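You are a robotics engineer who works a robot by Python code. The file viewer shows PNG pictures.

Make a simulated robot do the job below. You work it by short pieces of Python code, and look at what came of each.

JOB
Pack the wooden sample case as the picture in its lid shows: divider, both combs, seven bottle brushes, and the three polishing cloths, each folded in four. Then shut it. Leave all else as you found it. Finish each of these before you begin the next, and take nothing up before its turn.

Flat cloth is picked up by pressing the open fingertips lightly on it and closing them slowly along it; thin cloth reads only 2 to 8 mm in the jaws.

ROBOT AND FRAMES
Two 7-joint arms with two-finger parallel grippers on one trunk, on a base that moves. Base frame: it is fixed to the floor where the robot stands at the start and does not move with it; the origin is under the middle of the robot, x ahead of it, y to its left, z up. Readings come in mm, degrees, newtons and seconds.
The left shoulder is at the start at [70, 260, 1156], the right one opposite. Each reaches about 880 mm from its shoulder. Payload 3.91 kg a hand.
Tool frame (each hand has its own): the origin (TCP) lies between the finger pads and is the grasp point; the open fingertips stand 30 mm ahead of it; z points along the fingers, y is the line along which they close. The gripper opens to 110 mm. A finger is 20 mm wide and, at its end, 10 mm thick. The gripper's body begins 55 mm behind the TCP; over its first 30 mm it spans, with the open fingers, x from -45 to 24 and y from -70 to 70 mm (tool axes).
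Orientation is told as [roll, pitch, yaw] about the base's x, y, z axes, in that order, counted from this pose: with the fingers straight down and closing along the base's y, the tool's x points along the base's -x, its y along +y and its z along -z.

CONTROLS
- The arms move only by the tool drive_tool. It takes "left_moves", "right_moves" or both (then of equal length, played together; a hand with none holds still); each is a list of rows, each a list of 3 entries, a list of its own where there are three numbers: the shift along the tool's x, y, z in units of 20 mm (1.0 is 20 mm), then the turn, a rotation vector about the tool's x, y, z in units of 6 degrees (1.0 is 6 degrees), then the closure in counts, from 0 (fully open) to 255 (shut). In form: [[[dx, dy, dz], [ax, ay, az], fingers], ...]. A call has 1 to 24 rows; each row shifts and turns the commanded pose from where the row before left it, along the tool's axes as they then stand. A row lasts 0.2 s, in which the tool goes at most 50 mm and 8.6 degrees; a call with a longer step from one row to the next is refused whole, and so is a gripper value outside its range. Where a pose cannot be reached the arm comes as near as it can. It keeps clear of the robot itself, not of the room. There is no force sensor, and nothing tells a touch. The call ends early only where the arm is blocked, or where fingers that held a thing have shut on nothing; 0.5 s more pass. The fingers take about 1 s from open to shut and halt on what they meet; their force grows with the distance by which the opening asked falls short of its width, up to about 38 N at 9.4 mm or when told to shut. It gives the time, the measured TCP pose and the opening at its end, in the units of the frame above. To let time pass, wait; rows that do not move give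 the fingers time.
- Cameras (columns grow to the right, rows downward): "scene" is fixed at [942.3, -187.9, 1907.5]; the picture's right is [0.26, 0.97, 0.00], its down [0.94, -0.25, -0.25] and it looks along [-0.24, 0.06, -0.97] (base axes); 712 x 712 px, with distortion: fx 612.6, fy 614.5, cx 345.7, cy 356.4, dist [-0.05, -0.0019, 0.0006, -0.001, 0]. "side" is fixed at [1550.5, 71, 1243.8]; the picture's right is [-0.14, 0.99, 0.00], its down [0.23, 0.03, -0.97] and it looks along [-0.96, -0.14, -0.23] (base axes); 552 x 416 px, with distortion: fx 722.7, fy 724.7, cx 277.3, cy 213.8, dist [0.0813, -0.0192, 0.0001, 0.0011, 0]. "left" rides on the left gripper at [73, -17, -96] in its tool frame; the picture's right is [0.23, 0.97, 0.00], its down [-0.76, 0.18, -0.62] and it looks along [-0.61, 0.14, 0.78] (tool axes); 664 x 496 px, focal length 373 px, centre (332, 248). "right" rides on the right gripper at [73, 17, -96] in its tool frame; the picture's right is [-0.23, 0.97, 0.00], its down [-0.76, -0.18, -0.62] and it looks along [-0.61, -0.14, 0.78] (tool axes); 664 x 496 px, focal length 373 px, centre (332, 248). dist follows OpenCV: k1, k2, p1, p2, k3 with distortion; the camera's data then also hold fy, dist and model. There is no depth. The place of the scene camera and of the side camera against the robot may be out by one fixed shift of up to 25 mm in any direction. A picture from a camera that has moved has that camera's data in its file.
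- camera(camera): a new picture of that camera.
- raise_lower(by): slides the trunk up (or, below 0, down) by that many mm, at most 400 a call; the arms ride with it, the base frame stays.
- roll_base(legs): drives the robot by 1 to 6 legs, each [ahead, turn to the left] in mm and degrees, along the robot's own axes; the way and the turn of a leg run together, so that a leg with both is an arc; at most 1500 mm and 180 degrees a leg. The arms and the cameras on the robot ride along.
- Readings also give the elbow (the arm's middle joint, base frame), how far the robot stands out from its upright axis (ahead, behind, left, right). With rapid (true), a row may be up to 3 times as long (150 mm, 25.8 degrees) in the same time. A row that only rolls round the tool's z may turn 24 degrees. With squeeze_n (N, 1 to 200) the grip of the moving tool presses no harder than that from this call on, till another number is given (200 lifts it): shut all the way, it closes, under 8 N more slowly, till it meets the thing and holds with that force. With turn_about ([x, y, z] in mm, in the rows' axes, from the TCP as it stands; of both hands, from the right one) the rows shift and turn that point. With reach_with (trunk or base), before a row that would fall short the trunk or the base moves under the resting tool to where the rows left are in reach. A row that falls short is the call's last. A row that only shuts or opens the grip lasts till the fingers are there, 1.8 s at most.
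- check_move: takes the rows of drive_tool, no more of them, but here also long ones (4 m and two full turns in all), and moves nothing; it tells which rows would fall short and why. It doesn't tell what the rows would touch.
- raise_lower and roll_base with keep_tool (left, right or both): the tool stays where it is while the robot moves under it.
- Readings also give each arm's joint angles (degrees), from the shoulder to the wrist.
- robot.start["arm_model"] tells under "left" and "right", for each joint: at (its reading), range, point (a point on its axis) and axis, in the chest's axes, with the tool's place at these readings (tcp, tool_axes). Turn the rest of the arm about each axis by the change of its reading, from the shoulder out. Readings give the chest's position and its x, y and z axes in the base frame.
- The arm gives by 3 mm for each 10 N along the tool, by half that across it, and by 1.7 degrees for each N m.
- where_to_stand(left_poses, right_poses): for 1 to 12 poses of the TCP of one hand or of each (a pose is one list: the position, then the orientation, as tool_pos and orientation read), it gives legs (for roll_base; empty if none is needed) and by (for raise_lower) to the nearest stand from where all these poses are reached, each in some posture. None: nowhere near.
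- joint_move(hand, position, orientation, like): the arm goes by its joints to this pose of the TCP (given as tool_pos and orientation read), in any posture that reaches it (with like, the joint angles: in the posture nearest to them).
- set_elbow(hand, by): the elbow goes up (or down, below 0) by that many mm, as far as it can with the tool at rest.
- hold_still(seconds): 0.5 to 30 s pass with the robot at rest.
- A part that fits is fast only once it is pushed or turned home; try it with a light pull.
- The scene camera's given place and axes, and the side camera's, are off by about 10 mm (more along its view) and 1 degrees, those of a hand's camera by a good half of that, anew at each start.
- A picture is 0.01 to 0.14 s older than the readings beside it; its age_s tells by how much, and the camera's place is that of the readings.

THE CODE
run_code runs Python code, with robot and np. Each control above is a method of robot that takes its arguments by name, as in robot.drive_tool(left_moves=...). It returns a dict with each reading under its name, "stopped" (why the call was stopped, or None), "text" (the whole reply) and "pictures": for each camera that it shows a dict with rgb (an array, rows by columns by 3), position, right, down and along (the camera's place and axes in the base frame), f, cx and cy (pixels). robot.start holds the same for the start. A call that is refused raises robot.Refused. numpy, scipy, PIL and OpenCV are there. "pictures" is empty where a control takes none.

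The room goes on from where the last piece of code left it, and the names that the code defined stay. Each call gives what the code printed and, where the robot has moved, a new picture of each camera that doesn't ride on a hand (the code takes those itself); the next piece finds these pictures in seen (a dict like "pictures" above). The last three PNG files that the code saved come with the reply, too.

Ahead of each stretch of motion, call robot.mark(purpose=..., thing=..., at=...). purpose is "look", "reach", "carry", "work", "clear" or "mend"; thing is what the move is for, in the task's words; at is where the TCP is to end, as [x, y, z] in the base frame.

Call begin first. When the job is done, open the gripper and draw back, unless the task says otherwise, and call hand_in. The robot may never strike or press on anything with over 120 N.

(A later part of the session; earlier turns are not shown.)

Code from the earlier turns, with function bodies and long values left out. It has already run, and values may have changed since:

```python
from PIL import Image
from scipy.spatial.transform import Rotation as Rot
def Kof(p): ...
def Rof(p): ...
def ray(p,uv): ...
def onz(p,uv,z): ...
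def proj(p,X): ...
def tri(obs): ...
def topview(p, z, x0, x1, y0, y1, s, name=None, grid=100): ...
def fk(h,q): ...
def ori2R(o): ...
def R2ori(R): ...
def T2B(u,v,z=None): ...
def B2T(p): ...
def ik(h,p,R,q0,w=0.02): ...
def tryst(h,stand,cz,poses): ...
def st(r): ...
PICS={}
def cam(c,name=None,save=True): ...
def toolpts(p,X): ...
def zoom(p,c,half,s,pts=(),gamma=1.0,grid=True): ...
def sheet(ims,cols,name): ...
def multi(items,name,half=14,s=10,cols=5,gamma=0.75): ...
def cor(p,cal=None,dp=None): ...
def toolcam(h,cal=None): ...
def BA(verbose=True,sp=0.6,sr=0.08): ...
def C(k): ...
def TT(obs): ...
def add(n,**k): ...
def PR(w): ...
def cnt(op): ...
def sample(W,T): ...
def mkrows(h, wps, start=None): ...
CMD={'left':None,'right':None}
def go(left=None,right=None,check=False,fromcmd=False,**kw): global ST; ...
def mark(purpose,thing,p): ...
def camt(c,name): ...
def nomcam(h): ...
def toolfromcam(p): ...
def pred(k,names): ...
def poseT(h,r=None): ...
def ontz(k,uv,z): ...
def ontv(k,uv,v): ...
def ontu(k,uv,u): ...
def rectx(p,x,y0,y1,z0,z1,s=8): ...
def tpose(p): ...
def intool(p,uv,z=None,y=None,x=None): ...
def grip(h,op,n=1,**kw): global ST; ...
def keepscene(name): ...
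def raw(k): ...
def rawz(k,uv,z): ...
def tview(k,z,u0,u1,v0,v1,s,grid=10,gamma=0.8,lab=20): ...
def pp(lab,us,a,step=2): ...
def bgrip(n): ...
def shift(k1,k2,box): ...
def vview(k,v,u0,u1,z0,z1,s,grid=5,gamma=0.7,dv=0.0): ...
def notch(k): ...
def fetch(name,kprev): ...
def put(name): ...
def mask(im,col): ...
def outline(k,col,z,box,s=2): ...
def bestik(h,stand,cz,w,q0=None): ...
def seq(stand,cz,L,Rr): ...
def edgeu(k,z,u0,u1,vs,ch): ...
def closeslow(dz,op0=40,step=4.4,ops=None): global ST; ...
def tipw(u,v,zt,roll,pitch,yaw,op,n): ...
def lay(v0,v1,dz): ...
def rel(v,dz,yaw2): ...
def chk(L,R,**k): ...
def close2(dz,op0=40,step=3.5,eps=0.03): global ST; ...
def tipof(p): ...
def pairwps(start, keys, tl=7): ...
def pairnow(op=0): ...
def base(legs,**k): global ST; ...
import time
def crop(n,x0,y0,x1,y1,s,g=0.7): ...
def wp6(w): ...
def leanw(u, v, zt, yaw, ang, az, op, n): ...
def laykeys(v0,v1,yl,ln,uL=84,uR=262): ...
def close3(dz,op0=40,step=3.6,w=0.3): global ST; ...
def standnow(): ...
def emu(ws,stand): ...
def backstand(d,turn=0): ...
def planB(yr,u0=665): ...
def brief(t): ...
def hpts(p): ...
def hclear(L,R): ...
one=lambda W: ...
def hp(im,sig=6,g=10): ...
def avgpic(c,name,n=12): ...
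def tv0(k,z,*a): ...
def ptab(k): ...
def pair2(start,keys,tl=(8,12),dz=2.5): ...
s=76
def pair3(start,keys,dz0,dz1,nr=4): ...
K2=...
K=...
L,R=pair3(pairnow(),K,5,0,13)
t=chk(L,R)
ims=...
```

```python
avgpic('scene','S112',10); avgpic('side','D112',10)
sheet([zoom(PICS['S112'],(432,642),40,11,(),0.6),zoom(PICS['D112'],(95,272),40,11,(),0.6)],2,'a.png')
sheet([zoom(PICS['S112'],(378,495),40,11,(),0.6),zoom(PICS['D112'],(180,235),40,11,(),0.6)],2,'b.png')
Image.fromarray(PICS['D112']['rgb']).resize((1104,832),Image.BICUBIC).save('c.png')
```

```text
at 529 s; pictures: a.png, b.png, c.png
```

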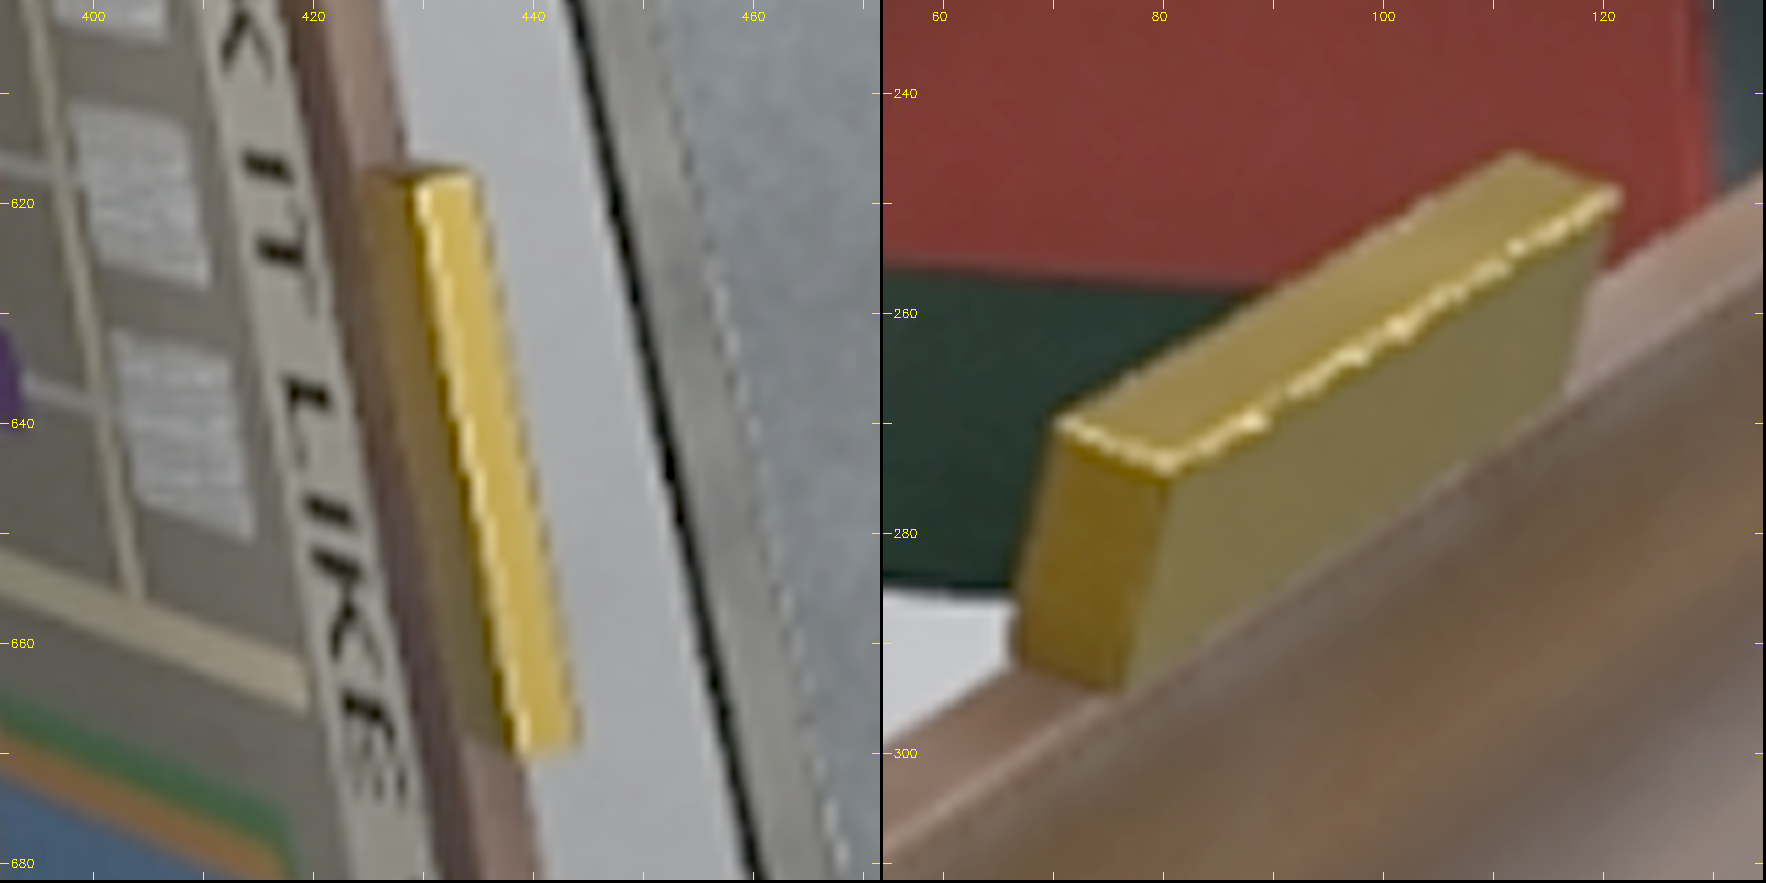

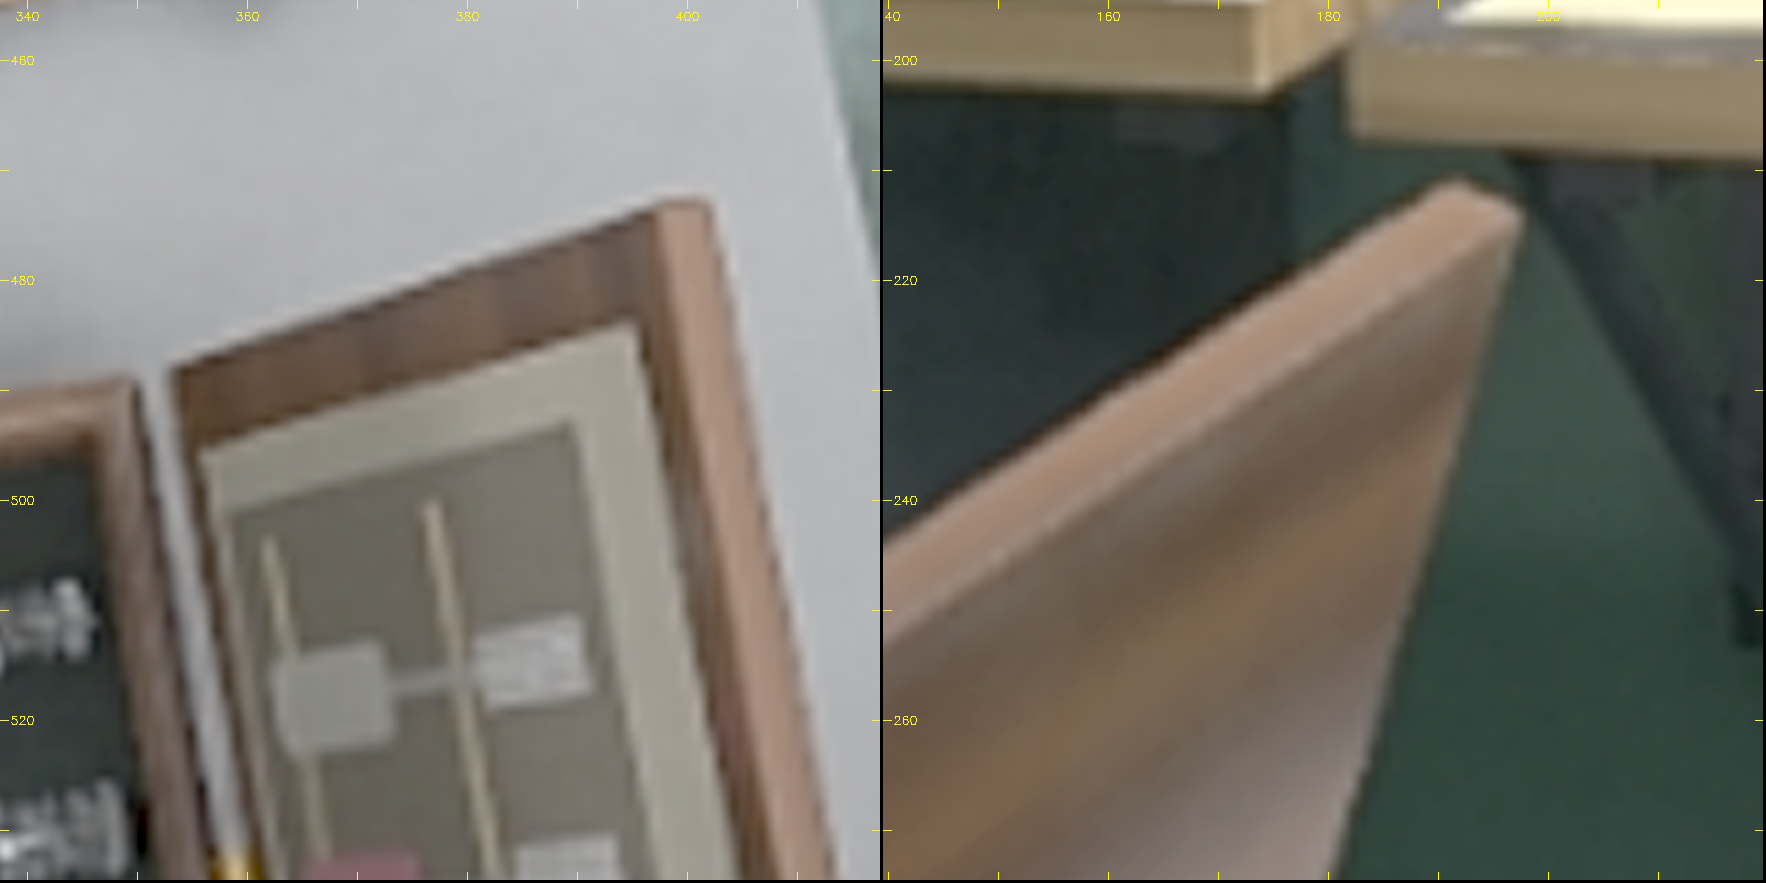

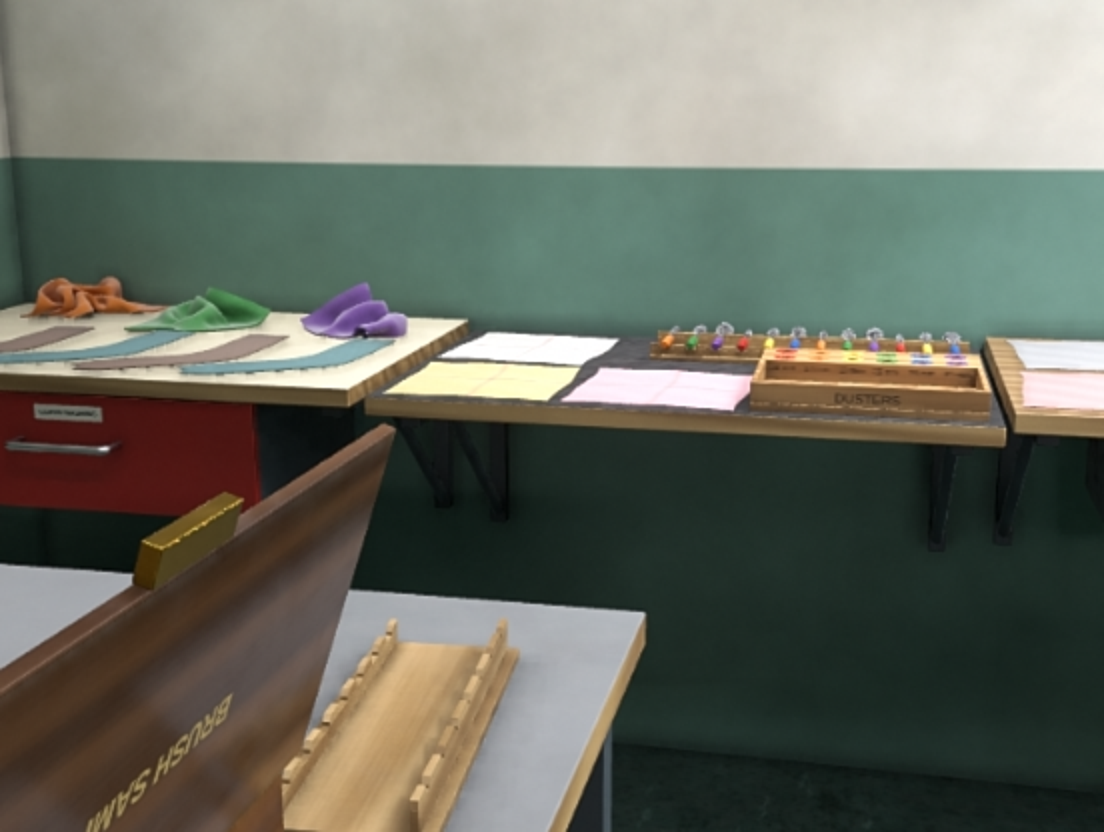

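```python
def z2(c,half,s,X,Y): return ((X+0.5)/s-0.5+c[0]-half,(Y+0.5)/s-0.5+c[1]-half)
S_=lambda X,Y:z2((432,642),40,11,X,Y); D_=lambda X,Y:z2((95,272),40,11,X-883,Y)
print('tab top inner left ',TT({'S112':S_(414,175),'D112':D_(1518,148)}))
print('tab top outer left ',TT({'S112':S_(474,166),'D112':D_(1622,192)}))
print('tab top inner right',TT({'S112':S_(516,760),'D112':D_(1058,420)}))
print('tab top outer right',TT({'S112':S_(582,747),'D112':D_(1172,470)}))
print('tab base inner right',TT({'S112':S_(462,742),'D112':D_(1010,662)}))
S2=lambda X,Y:z2((378,495),40,11,X,Y); D2=lambda X,Y:z2((180,235),40,11,X-883,Y)
print('lid top inner left',TT({'S112':S2(655,203),'D112':D2(1455,180)}))
print('lid top outer left',TT({'S112':S2(708,198),'D112':D2(1526,212)}))
print('hinge right end',TT({'L111':(1017/2,485/2),'R111':(238/2,356/2)}))
print('hinge left end',TT({'L111':(1081/2,410/2),'R111':(307/2,436/2)}))
print('lid bottom inner right',TT({'L111':(935/2,592/2),'R111':(63/2,176/2)}))
print('case rear right outer',ontz('R111',(84/2,163/2),906))
print('hinge L (scene)',ontz('S112',[(358.5,533),(363,558)],909))
print('case corners',ontz('S112',[(236.5,508.5),(349.5,489)],907))
```

```text
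tab top inner left  (array([ 644.7,  563.6, 1098.2]), [2.1, 2.1])
tab top outer left  (array([ 645.3,  570.7, 1095.8]), [1.8, 1.8])
tab top inner right (array([ 705. ,  562.7, 1098.3]), [1.7, 1.7])
tab top outer right (array([ 705.6,  570.1, 1096. ]), [1.8, 1.8])
tab base inner right (array([ 705.6,  558.8, 1083.4]), [1.6, 1.6])
lid top inner left (array([ 467.5,  561. , 1083. ]), [1.3, 1.3])
lid top outer left (array([ 467.9,  567.6, 1080.6]), [1.2, 1.2])
hinge right end (array([813. , 499.1, 911. ]), [0.5, 0.5])
hinge left end (array([774.3, 499.2, 912. ]), [0.4, 0.4])
lid bottom inner right (array([879.3, 499. , 914.3]), [1.1, 1.1])
case rear right outer [878.  499.3 906. ]
hinge L (scene) [[535.2 502.9 909. ]
 [572.7 503.  909. ]]
case corners [[465.9 322.4 907. ]
 [467.3 501.  907. ]]
at 529 s; pictures: none, as the robot has not moved
```

```python
HV,HZ=500.5,910.0
def lidpt(th,rad,nor):
    t=np.radians(th); return np.array([HV-rad*np.cos(t)+nor*np.sin(t), HZ+rad*np.sin(t)+nor*np.cos(t)])
def lidw(h,th,lam,d,off,op,n,u=675):
    p=lidpt(th,198.4,4); l=np.radians(lam); zt=np.array([np.sin(l),-np.cos(l)]); lat=np.array([np.cos(l),np.sin(l)])
    q=p+d*zt+off*lat
    return tipw(u,q[0],q[1],lam if h=='left' else -lam,0,-0.7 if h=='left' else 179.3,op,n)
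def dzw(W,dz): return [(w[0],w[1],w[2]-dz,*w[3:]) for w in W]
def test(h,d0,d1,sd,dz=0):
    ths=[108.6,95,80,65,50,35,20,10,0]
    W=[tipw(690,440,1130,10 if h=='left' else -10,0,0 if h=='left' else 180,40,1),lidw(h,108.6,90-108.6+d0,-25,0,40,1)]
    for th in ths:
        de=d0+(d1-d0)*(1-th/108.6); W.append(lidw(h,th,90-th+de,13,0,20,1))
    O_=[tipw(930,100,1000,0,-7,180,30,1)]*len(W) if h=='left' else [tipw(400,250,1000,0,-7,0,30,1)]*len(W)
    W=emu(dzw(W,dz),sd); O_=emu(O_,sd)
    return chk(W,O_) if h=='left' else chk(O_,W)
for h in ('left','right'):
  for fw in (0,45):
    for d0,d1 in [(0,0),(15,-15),(28,-28),(40,-35)]:
        print(h,fw,d0,d1,brief(test(h,d0,d1,backstand(fw))))
```

```text
left 0 0 0 left hand would fall short: row 2, 3, 4, 5, 9, 10, 11 (row 2: joint 3 at its end (1 is at the shoulder); short by 133.0 mm and 25.0 degrees; the last 
left 0 15 -15 left hand would fall short: row 2, 3, 4, 9, 10, 11 (row 2: joint 3 at its end (1 is at the shoulder); short by 113.0 mm and 11.0 degrees; the last pos
left 0 28 -28 left hand would fall short: row 2, 3, 10, 11 (row 2: joint 3 at its end (1 is at the shoulder); short by 87.0 mm and 1.0 degrees; the last pose is in 
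left 0 40 -35 left hand would fall short: row 2, 3, 11 (row 2: joint 3 at its end (1 is at the shoulder); short by 11.0 mm and 1.0 degrees; the last pose is in reac
left 45 0 0 left hand would fall short: row 2, 3, 4, 9, 10, 11 (row 2: joint 3 at its end (1 is at the shoulder); short by 106.0 mm and 20.0 degrees; the last pos
left 45 15 -15 left hand would fall short: row 2, 3, 4, 9, 10, 11 (row 2: joint 3 at its end (1 is at the shoulder); short by 77.0 mm and 8.0 degrees; the last pose 
left 45 28 -28 left hand would fall short: row 2, 3, 10, 11 (row 2: joint 3 at its end (1 is at the shoulder); short by 32.0 mm and 0.0 degrees; the last pose is in 
left 45 40 -35 left hand would fall short: row 10, 11 (row 10: the arm would meet the robot's body; short by 12.0 mm and 1.0 degrees; the last pose is in reach with 
right 0 0 0 right hand would fall short: row 1, 2, 3, 4, 5, 6, 9, 10, 11 (row 1: the arm would meet the robot's body; short by 92.0 mm and 6.0 degrees; another po
right 0 15 -15 right hand would fall short: row 1, 2, 3, 4, 5, 6, 10, 11 (row 1: the arm would meet the robot's body; short by 92.0 mm and 6.0 degrees; another postu
right 0 28 -28 right hand would fall short: row 1, 2, 3, 4, 5, 6, 11 (row 1: the arm would meet the robot's body; short by 92.0 mm and 6.0 degrees; another posture o
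right 0 40 -35 right hand would fall short: row 1, 2, 3, 4, 5, 6 (row 1: the arm would meet the robot's body; short by 92.0 mm and 6.0 degrees; another posture of th
right 45 0 0 left hand would fall short: row 1, 2, 3, 4, 5, 6, 7, 8, 9, 10, 11 (row 1: joint 3, 4 at its end (1 is at the shoulder); short by 12.0 mm and 0.0 degre | right hand would fall short: row 1, 2, 3, 4, 5, 6, 9, 10, 11 (row 1: the arm would meet the robot's body; short by 72.0 mm and 5.0 degrees; another po
right 45 15 -15 left hand would fall short: row 1, 2, 3, 4, 5, 6, 7, 8, 9, 10, 11 (row 1: joint 3, 4 at its end (1 is at the shoulder); short by 12.0 mm and 0.0 degre | right hand would fall short: row 1, 2, 3, 4, 5, 6, 9, 10, 11 (row 1: the arm would meet the robot's body; short by 72.0 mm and 5.0 degrees; another po
right 45 28 -28 left hand would fall short: row 1, 2, 3, 4, 5, 6, 7, 8, 9, 10, 11 (row 1: joint 3, 4 at its end (1 is at the shoulder); short by 12.0 mm and 0.0 degre | right hand would fall short: row 1, 2, 3, 4, 5, 6, 10, 11 (row 1: the arm would meet the robot's body; short by 72.0 mm and 5.0 degrees; the last pose
right 45 40 -35 left hand would fall short: row 1, 2, 3, 4, 5, 6, 7, 8, 9, 10, 11 (row 1: joint 3, 4 at its end (1 is at the shoulder); short by 12.0 mm and 0.0 degre | right hand would fall short: row 1, 2, 3, 4, 5, 10, 11 (row 1: the arm would meet the robot's body; short by 72.0 mm and 5.0 degrees; the last pose is
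at 529 s; pictures: scene, side
```

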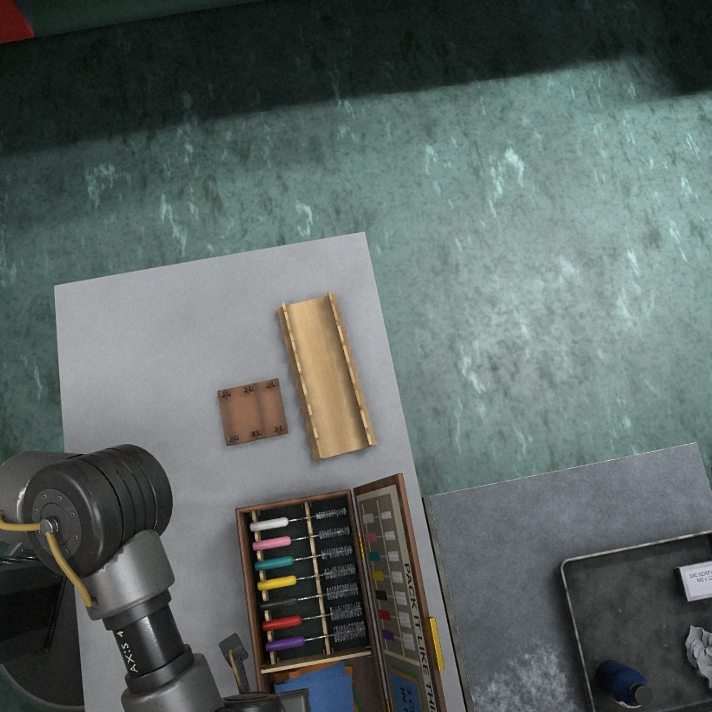

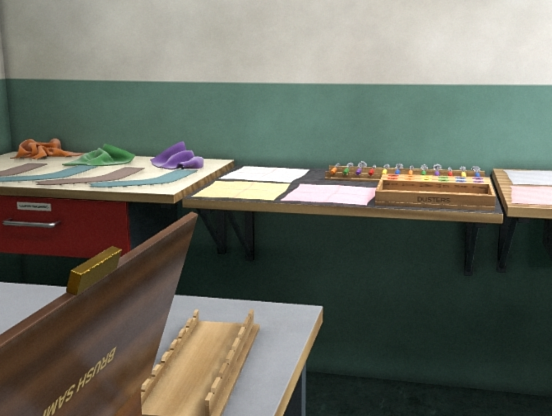

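```python
def lidR(lam,side): return Rot.from_euler('z',-0.7,degrees=True).as_matrix()@Rot.from_euler('x',lam,degrees=True).as_matrix()@ori2R((0,-side,0))
def lidw(th,lam,side,d,off,op,n,u=675):
    p=lidpt(th,198.4,4); l=np.radians(lam); zt=np.array([np.sin(l),-np.cos(l)]); lat=np.array([np.cos(l),np.sin(l)])
    q=p+d*zt+off*lat; o=R2ori(lidR(lam,side))
    return tipw(u,q[0],q[1],*o,op,n)
def test(d0,d1,side,fw=0,dz=0):
    ths=[108.6,95,80,65,50,35,20,10,0]
    W=[tipw(690,440,1090,15,-side/2,0,40,1),lidw(108.6,90-108.6+d0,side,-20,0,40,1)]
    for th in ths:
        de=d0+(d1-d0)*(1-th/108.6); W.append(lidw(th,90-th+de,side,14,0,20,1))
    O_=[tipw(960,180,1020+dz,0,-7,180,30,1)]*len(W); sd=backstand(fw)
    return chk(emu(dzw(W,dz),sd),emu(dzw(O_,dz),sd))
import io,contextlib
t0=time.time()
for dz in (0,80):
  for side in (0,15,25):
    for d0,d1 in [(35,-30),(42,-36),(48,-42)]:
        print(dz,side,d0,d1,brief(test(d0,d1,side,0,dz))[:130])
print(time.time()-t0)
```

```text
0 0 35 -30 left hand would fall short: row 2, 3, 10, 11 (row 2: joint 3 at its end (1 is at the shoulder); short by 37.0 mm and 0.0 degrees; 
0 0 42 -36 every row is in reach
0 0 48 -42 every row is in reach
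0 15 35 -30 left hand would fall short: row 11 (row 11: joint 7 at its end (1 is at the shoulder); short by 36.0 mm and 4.0 degrees; the last 
0 15 42 -36 every row is in reach
0 15 48 -42 every row is in reach
0 25 35 -30 left hand would fall short: row 11 (row 11: joint 5, 7 at its end (1 is at the shoulder); short by 34.0 mm and 4.0 degrees; anothe
0 25 42 -36 every row is in reach
0 25 48 -42 every row is in reach
80 0 35 -30 left hand would fall short: row 2, 3, 10, 11 (row 2: joint 3 at its end (1 is at the shoulder); short by 4.0 mm and 0.0 degrees; t
80 0 42 -36 left hand would fall short: row 11 (row 11: joint 2, 5 at its end (1 is at the shoulder); short by 12.0 mm and 1.0 degrees; the la
80 0 48 -42 every row is in reach
80 15 35 -30 left hand would fall short: row 10, 11 (row 10: joint 3, 5, 7 at its end (1 is at the shoulder); short by 12.0 mm and 2.0 degrees;
80 15 42 -36 left hand would fall short: row 11 (row 11: joint 3, 5, 7 at its end (1 is at the shoulder); short by 11.0 mm and 1.0 degrees; ano
80 15 48 -42 every row is in reach
80 25 35 -30 left hand would fall short: row 10, 11 (row 10: joint 3, 5, 7 at its end (1 is at the shoulder); short by 18.0 mm and 2.0 degrees;
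80 25 42 -36 left hand would fall short: row 11 (row 11: joint 3, 5 at its end (1 is at the shoulder); short by 19.0 mm and 2.0 degrees; anothe
80 25 48 -42 every row is in reach
3.513317108154297
at 529 s; pictures: scene, side
```

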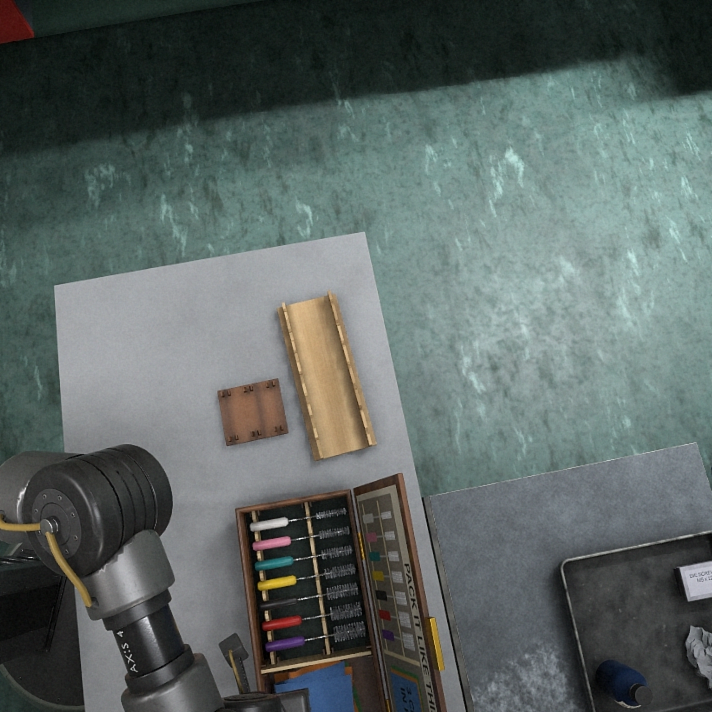

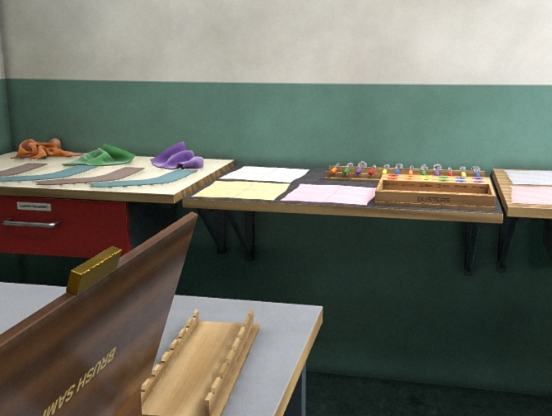

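```python
for h in CMD: CMD[h]=poseT(h)
pre=lidw(108.6,25,0,-18,-5,34,4)
L=[tipw(712,400,1055,9,-5,-0.7,32,4),tipw(684,495,1108,20,-1,-0.7,34,5),pre]
R=[tipw(868,300,1008,0,-13,179.5,31,4),tipw(893,243,1004,0,-15,180,31,5),tipw(900,225,1000,0,-15,180,31,4)]
print(np.round(tipof(pre),1),hclear(L,R)); t=chk(L,R); print(t)
SL=mkrows('left',L,CMD['left'])[1]
for p in SL:
    R_=ori2R(p[3:6]); print(np.round(p[:3]+R_@[0,27,30]),np.round(p[:3]+R_@[0,17,30]),np.round(p[:3]+R_@[0,70,-55]))
```

```text
[ 675.   555.4 1111. ] [49, 58, 71, 85, 98, 112, 125, 142, 162, 179, 195, 210, 222, 229]
every row is in reach
[ 732.  378. 1000.] [ 732.  368. 1000.] [ 721.  421. 1084.]
[ 729.  387. 1011.] [ 728.  377. 1011.] [ 718.  427. 1097.]
[ 723.  399. 1027.] [ 723.  389. 1027.] [ 714.  436. 1115.]
[ 718.  412. 1044.] [ 718.  402. 1043.] [ 709.  445. 1133.]
[ 712.  427. 1059.] [ 712.  417. 1058.] [ 704.  456. 1150.]
[ 706.  443. 1073.] [ 706.  433. 1071.] [ 700.  469. 1165.]
[ 700.  462. 1088.] [ 700.  453. 1086.] [ 695.  484. 1181.]
[ 694.  483. 1102.] [ 694.  473. 1099.] [ 690.  500. 1195.]
[ 688.  502. 1112.] [ 688.  493. 1109.] [ 686.  517. 1206.]
[ 684.  520. 1117.] [ 684.  511. 1114.] [ 683.  532. 1212.]
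[ 681.  538. 1119.] [ 681.  529. 1115.] [ 680.  547. 1214.]
[ 679.  555. 1120.] [ 679.  546. 1117.] [ 678.  562. 1216.]
[ 677.  570. 1122.] [ 676.  561. 1118.] [ 676.  575. 1217.]
[ 675.  580. 1122.] [ 675.  571. 1118.] [ 675.  583. 1218.]
at 529 s; pictures: scene, side
```

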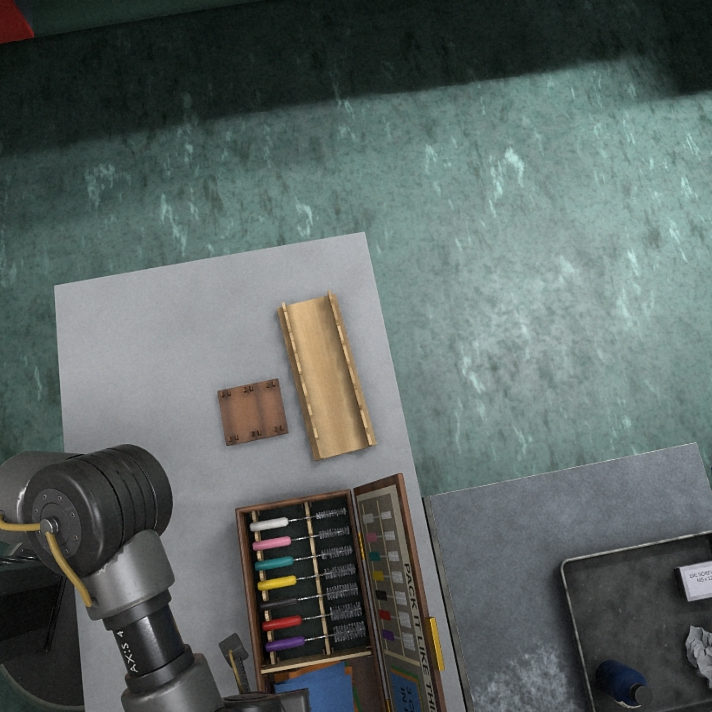

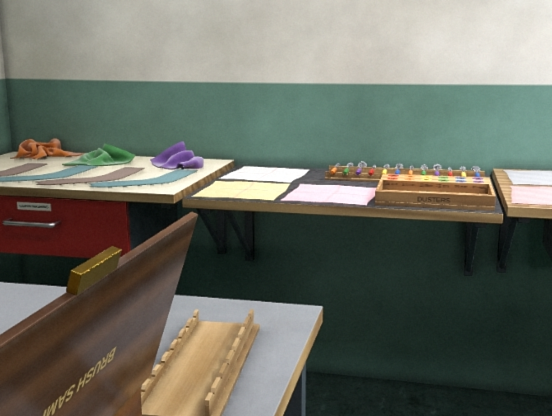

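```python
mark('reach','case lid',L[-1])
go(left=L,right=R,fromcmd=True)
camt('left','L113'); camt('right','R113')
PICS['D113']=seen['side']; 
avgpic('side','D113',6)
sheet([zoom(PICS['D113'],(100,240),70,7,(),0.6)],1,'a.png')
```

```text
left_moves 13 rows, max step 23.6 2.7
right_moves 13 rows, max step 16.3 0.5
left at [ 675.7  542.7 1137.8   24.5    0.1   -1.1] err [ 0.9 -0.1 -0.3 -0.5  0.1 -0.4] open 34.0 q [123.0, -3.0, -138.0, 44.0, -66.0, 35.0, 66.0]
right at [ 908.1  225.2 1029.    -0.1  -14.7 -179.9] err [   0.4    0.2    0.    -0.1    0.3 -359.9] open 30.8 q [125.0, 25.0, -121.0, 104.0, -53.0, 34.0, 64.0]
stopped None t 532.4 chest z 1154.9
L113 cam in tool [73.5, -18.18, -96.61] age 0.029
R113 cam in tool [72.0, 17.56, -95.73] age 0.037
at 532 s; pictures: scene, side, L113.png, R113.png, a.png
```

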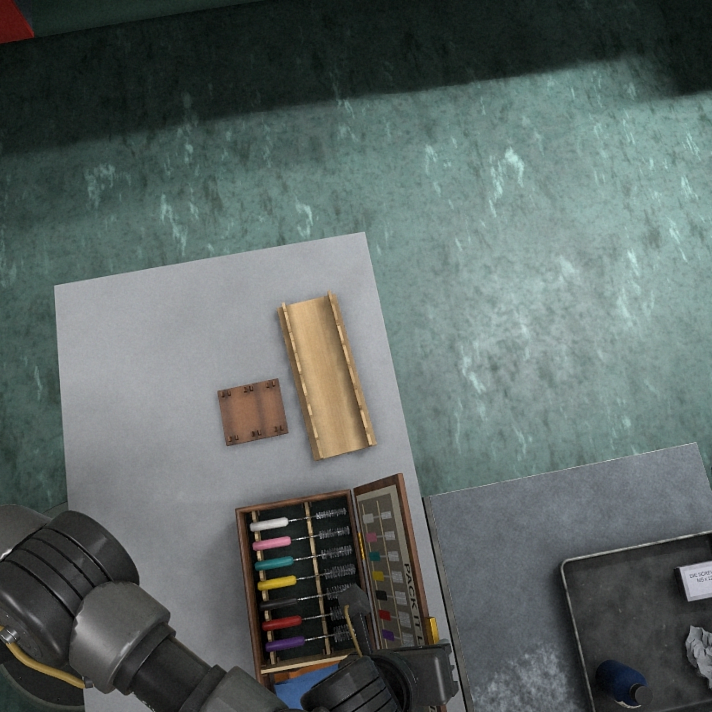

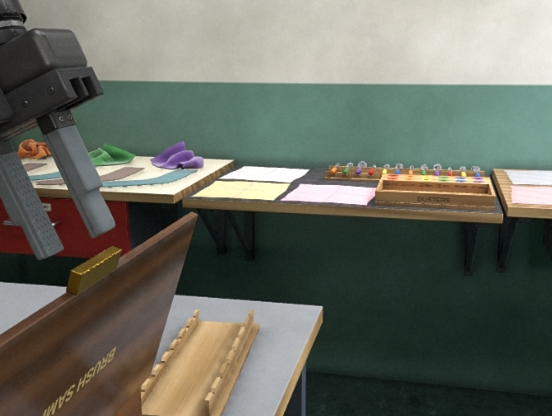

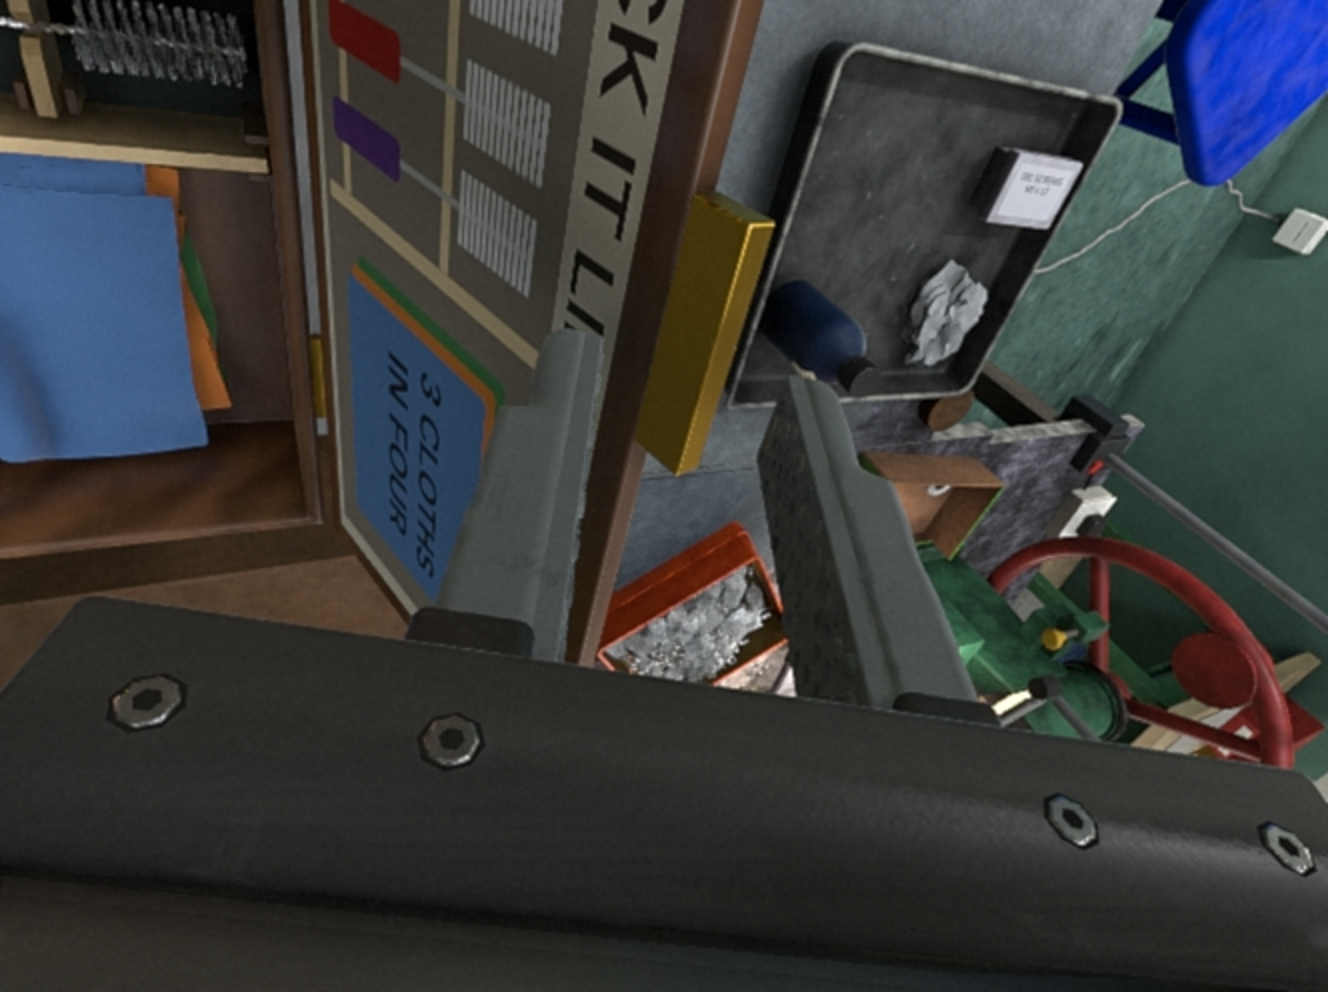

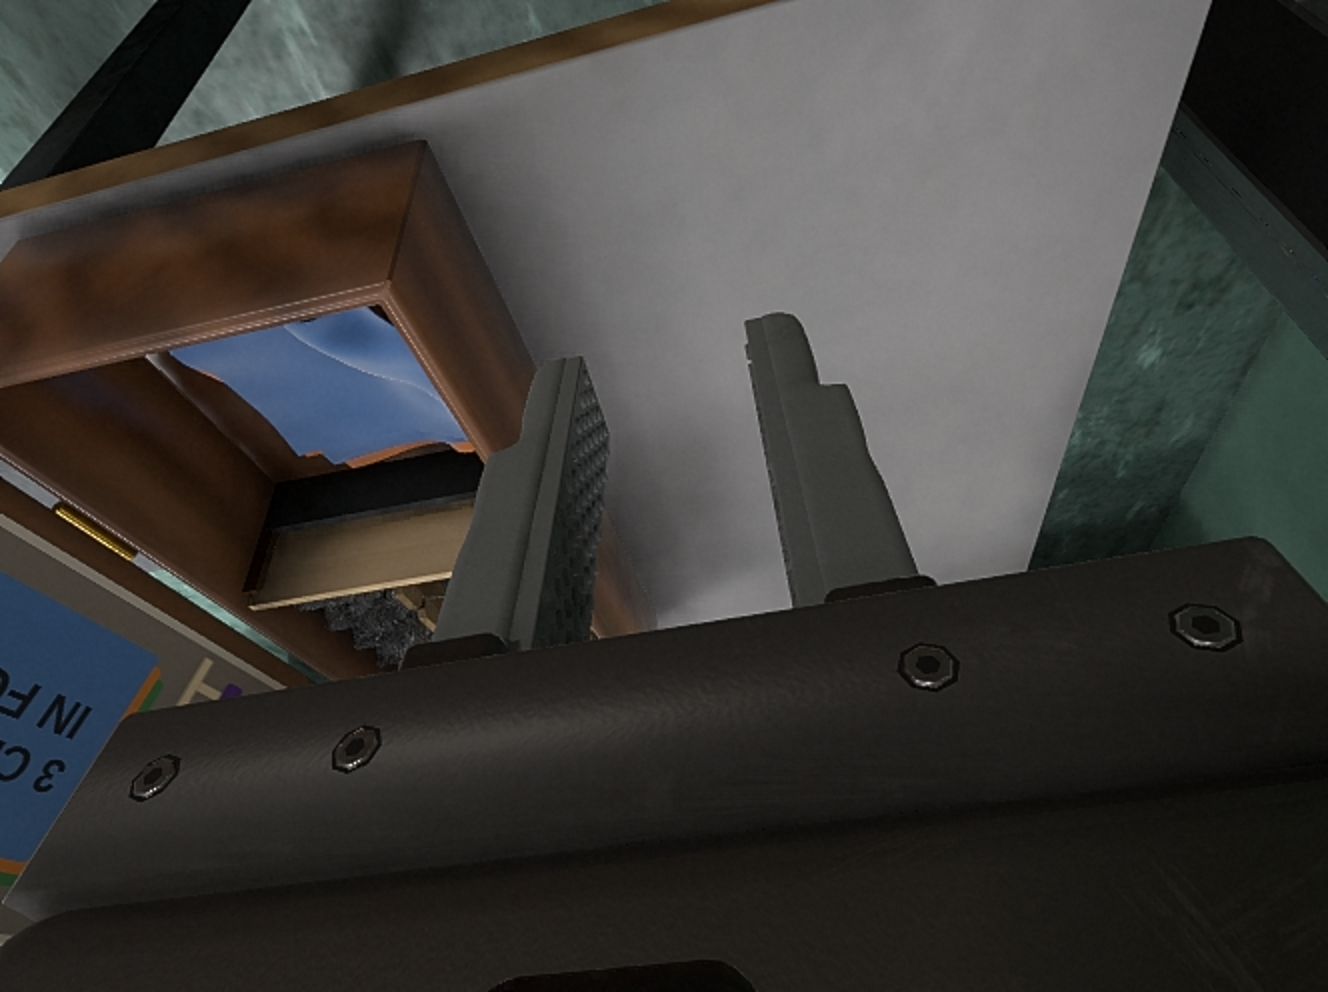

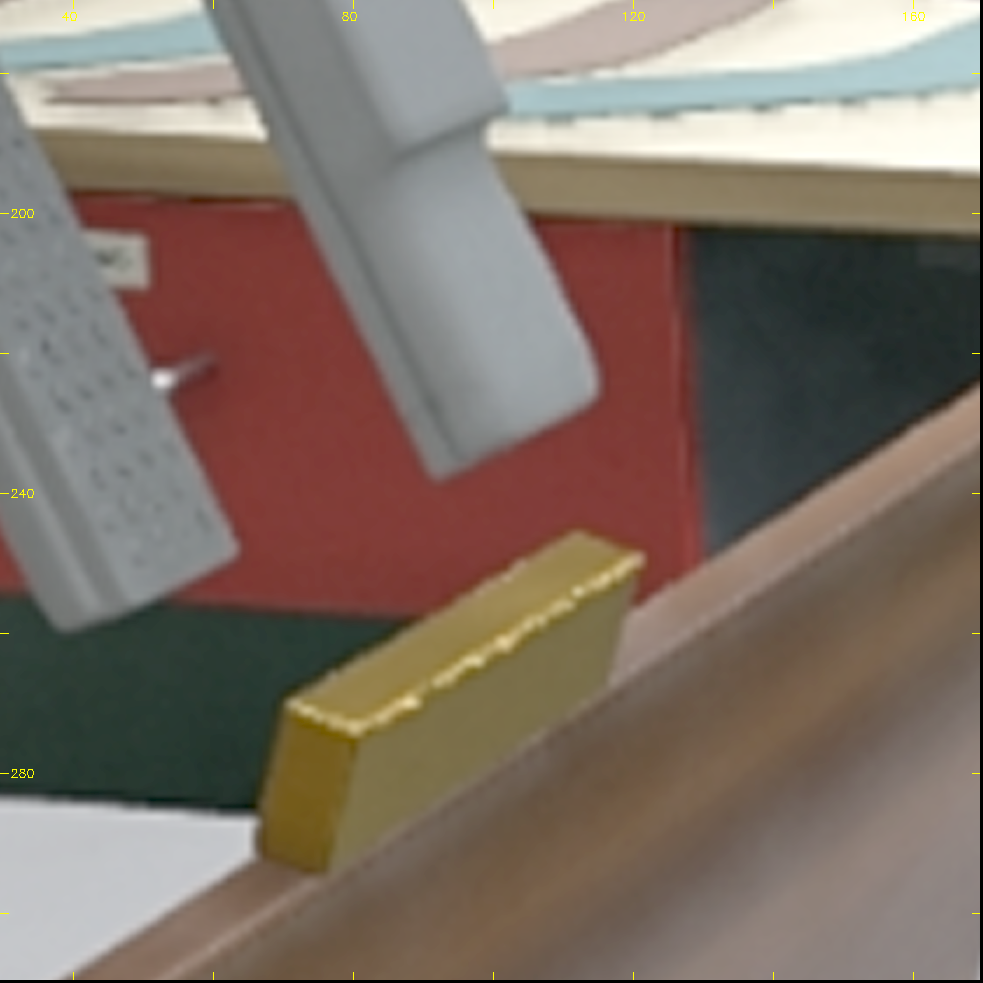

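```python
p=poseT('left'); R_=ori2R(p[3:6]); pc=C('D113')
Z=lambda X,Y:np.array(z2((100,240),70,7,X,Y))
offs=[]
for t_,px in [((-10,17,30),(437,483)),((10,-17,30),(241,551))]:
    q=p[:3]+R_@np.array(t_); uv=proj(pc,np.array(T2B(*q))); print(q.round(1),np.round(uv,1),Z(*px).round(1)); offs.append(uv-Z(*px))
o=np.mean(offs,0); print(o)
print('top inner left',TT({'L113':(752/2,223/2),'D113':np.array(D_(1518,148))+o}))
print('top outer left',TT({'L113':(775/2,224/2),'D113':np.array(D_(1622,192))+o}))
print('top inner right',TT({'L113':(679/2,474/2),'D113':np.array(D_(1058,420))+o}))
print('top outer right',TT({'L113':(696/2,470/2),'D113':np.array(D_(1172,470))+o}))
print('base inner right',TT({'L113':(636/2,443/2),'D113':np.array(D_(1010,662))+o}))
print('hinge',TT({'L113':(316/2,336/2),'L111':(1081/2,410/2),'R113':(133/2,556/2),'R111':(307/2,436/2)}),TT({'L113':(321/2,416/2),'L111':(1017/2,485/2),'R113':(58/2,507/2),'R111':(238/2,356/2)}))
print('front right corner',TT({'R113':(389/2,284/2),'R104':(0,0)}) if 0 else ontz('R113',(389/2,283/2),908))
```

```text
[ 686.2  570.4 1117.6] [ 96.3 233.7] [ 92.  238.6]
[ 665.6  539.8 1103.5] [ 70.1 243.3] [ 64.  248.3]
[ 5.2 -4.9]
top inner left (array([ 644.6,  565.4, 1101.7]), [0.1, 0.1])
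top outer left (array([ 645.4,  572.6, 1099.3]), [0.4, 0.4])
top inner right (array([ 703.7,  564.7, 1101.4]), [0.7, 0.7])
top outer right (array([ 704.9,  571.5, 1099. ]), [0.0, 0.0])
base inner right (array([ 705.2,  560.8, 1086.6]), [0.2, 0.2])
hinge (array([773.7, 500.1, 911.1]), [1.6, 1.2, 1.4, 0.4]) (array([813.3, 499.6, 910.9]), [1.6, 0.9, 0.7, 0.4])
front right corner [876.9 315.4 908. ]
at 532 s; pictures: none, as the robot has not moved
```

```python
HV,HZ=501.0,911.0
def lidw2(th,op=28,n=1,d=14):
    lam=25+(54-25)*(1-th/108.6); de=lam-(90-th); a=np.radians(abs(de))
    off=-np.sign(de)*(d+4*np.sin(a))*np.tan(a)/2
    p=lidpt(th,201,4); l=np.radians(lam); q=p+d*np.array([np.sin(l),-np.cos(l)])+off*np.array([np.cos(l),np.sin(l)])
    return tipw(675,q[0],q[1],*R2ori(lidR(lam,0)),op,n)
CMD['left']=poseT('left')
L=[lidw2(108.6,29,4)]+[lidw2(t,28,1) for t in (107.5,105,101.5,97.5,94,92)]
rest=[lidw2(t,28,1) for t in np.linspace(85,0,12)]
print([np.round(tipof(w),1).tolist() for w in (L[0],L[-1],rest[-1])])
print(chk(L+rest,None))
t=chk(L,None)
if t=='every row is in reach':
    mark('work','case lid',L[-1])
    go(left=L,fromcmd=True)
    camt('left','L114'); camt('right','R114')
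    print(ontz('R114',(389/2,283/2),908))
```

```text
[[675.0, 567.6, 1084.2], [675.0, 514.6, 1097.1], [675.0, 314.8, 911.6]]
every row is in reach
left_moves 10 rows, max step 13.6 1.1
left at [ 674.6  500.3 1123.5   29.7   -0.1   -0.5] err [-0.2  0.5  0.2  0.3 -0.1  0.2] open 28.0 q [125.0, 6.0, -123.0, 69.0, -70.0, 14.0, 79.0]
stopped None t 534.8 chest z 1154.6
L114 cam in tool [73.31, -18.05, -96.56] age 0.032
R114 cam in tool [72.02, 17.72, -95.61] age 0.04
[876.7 315.  908. ]
at 535 s; pictures: scene, side, L114.png, R114.png
```

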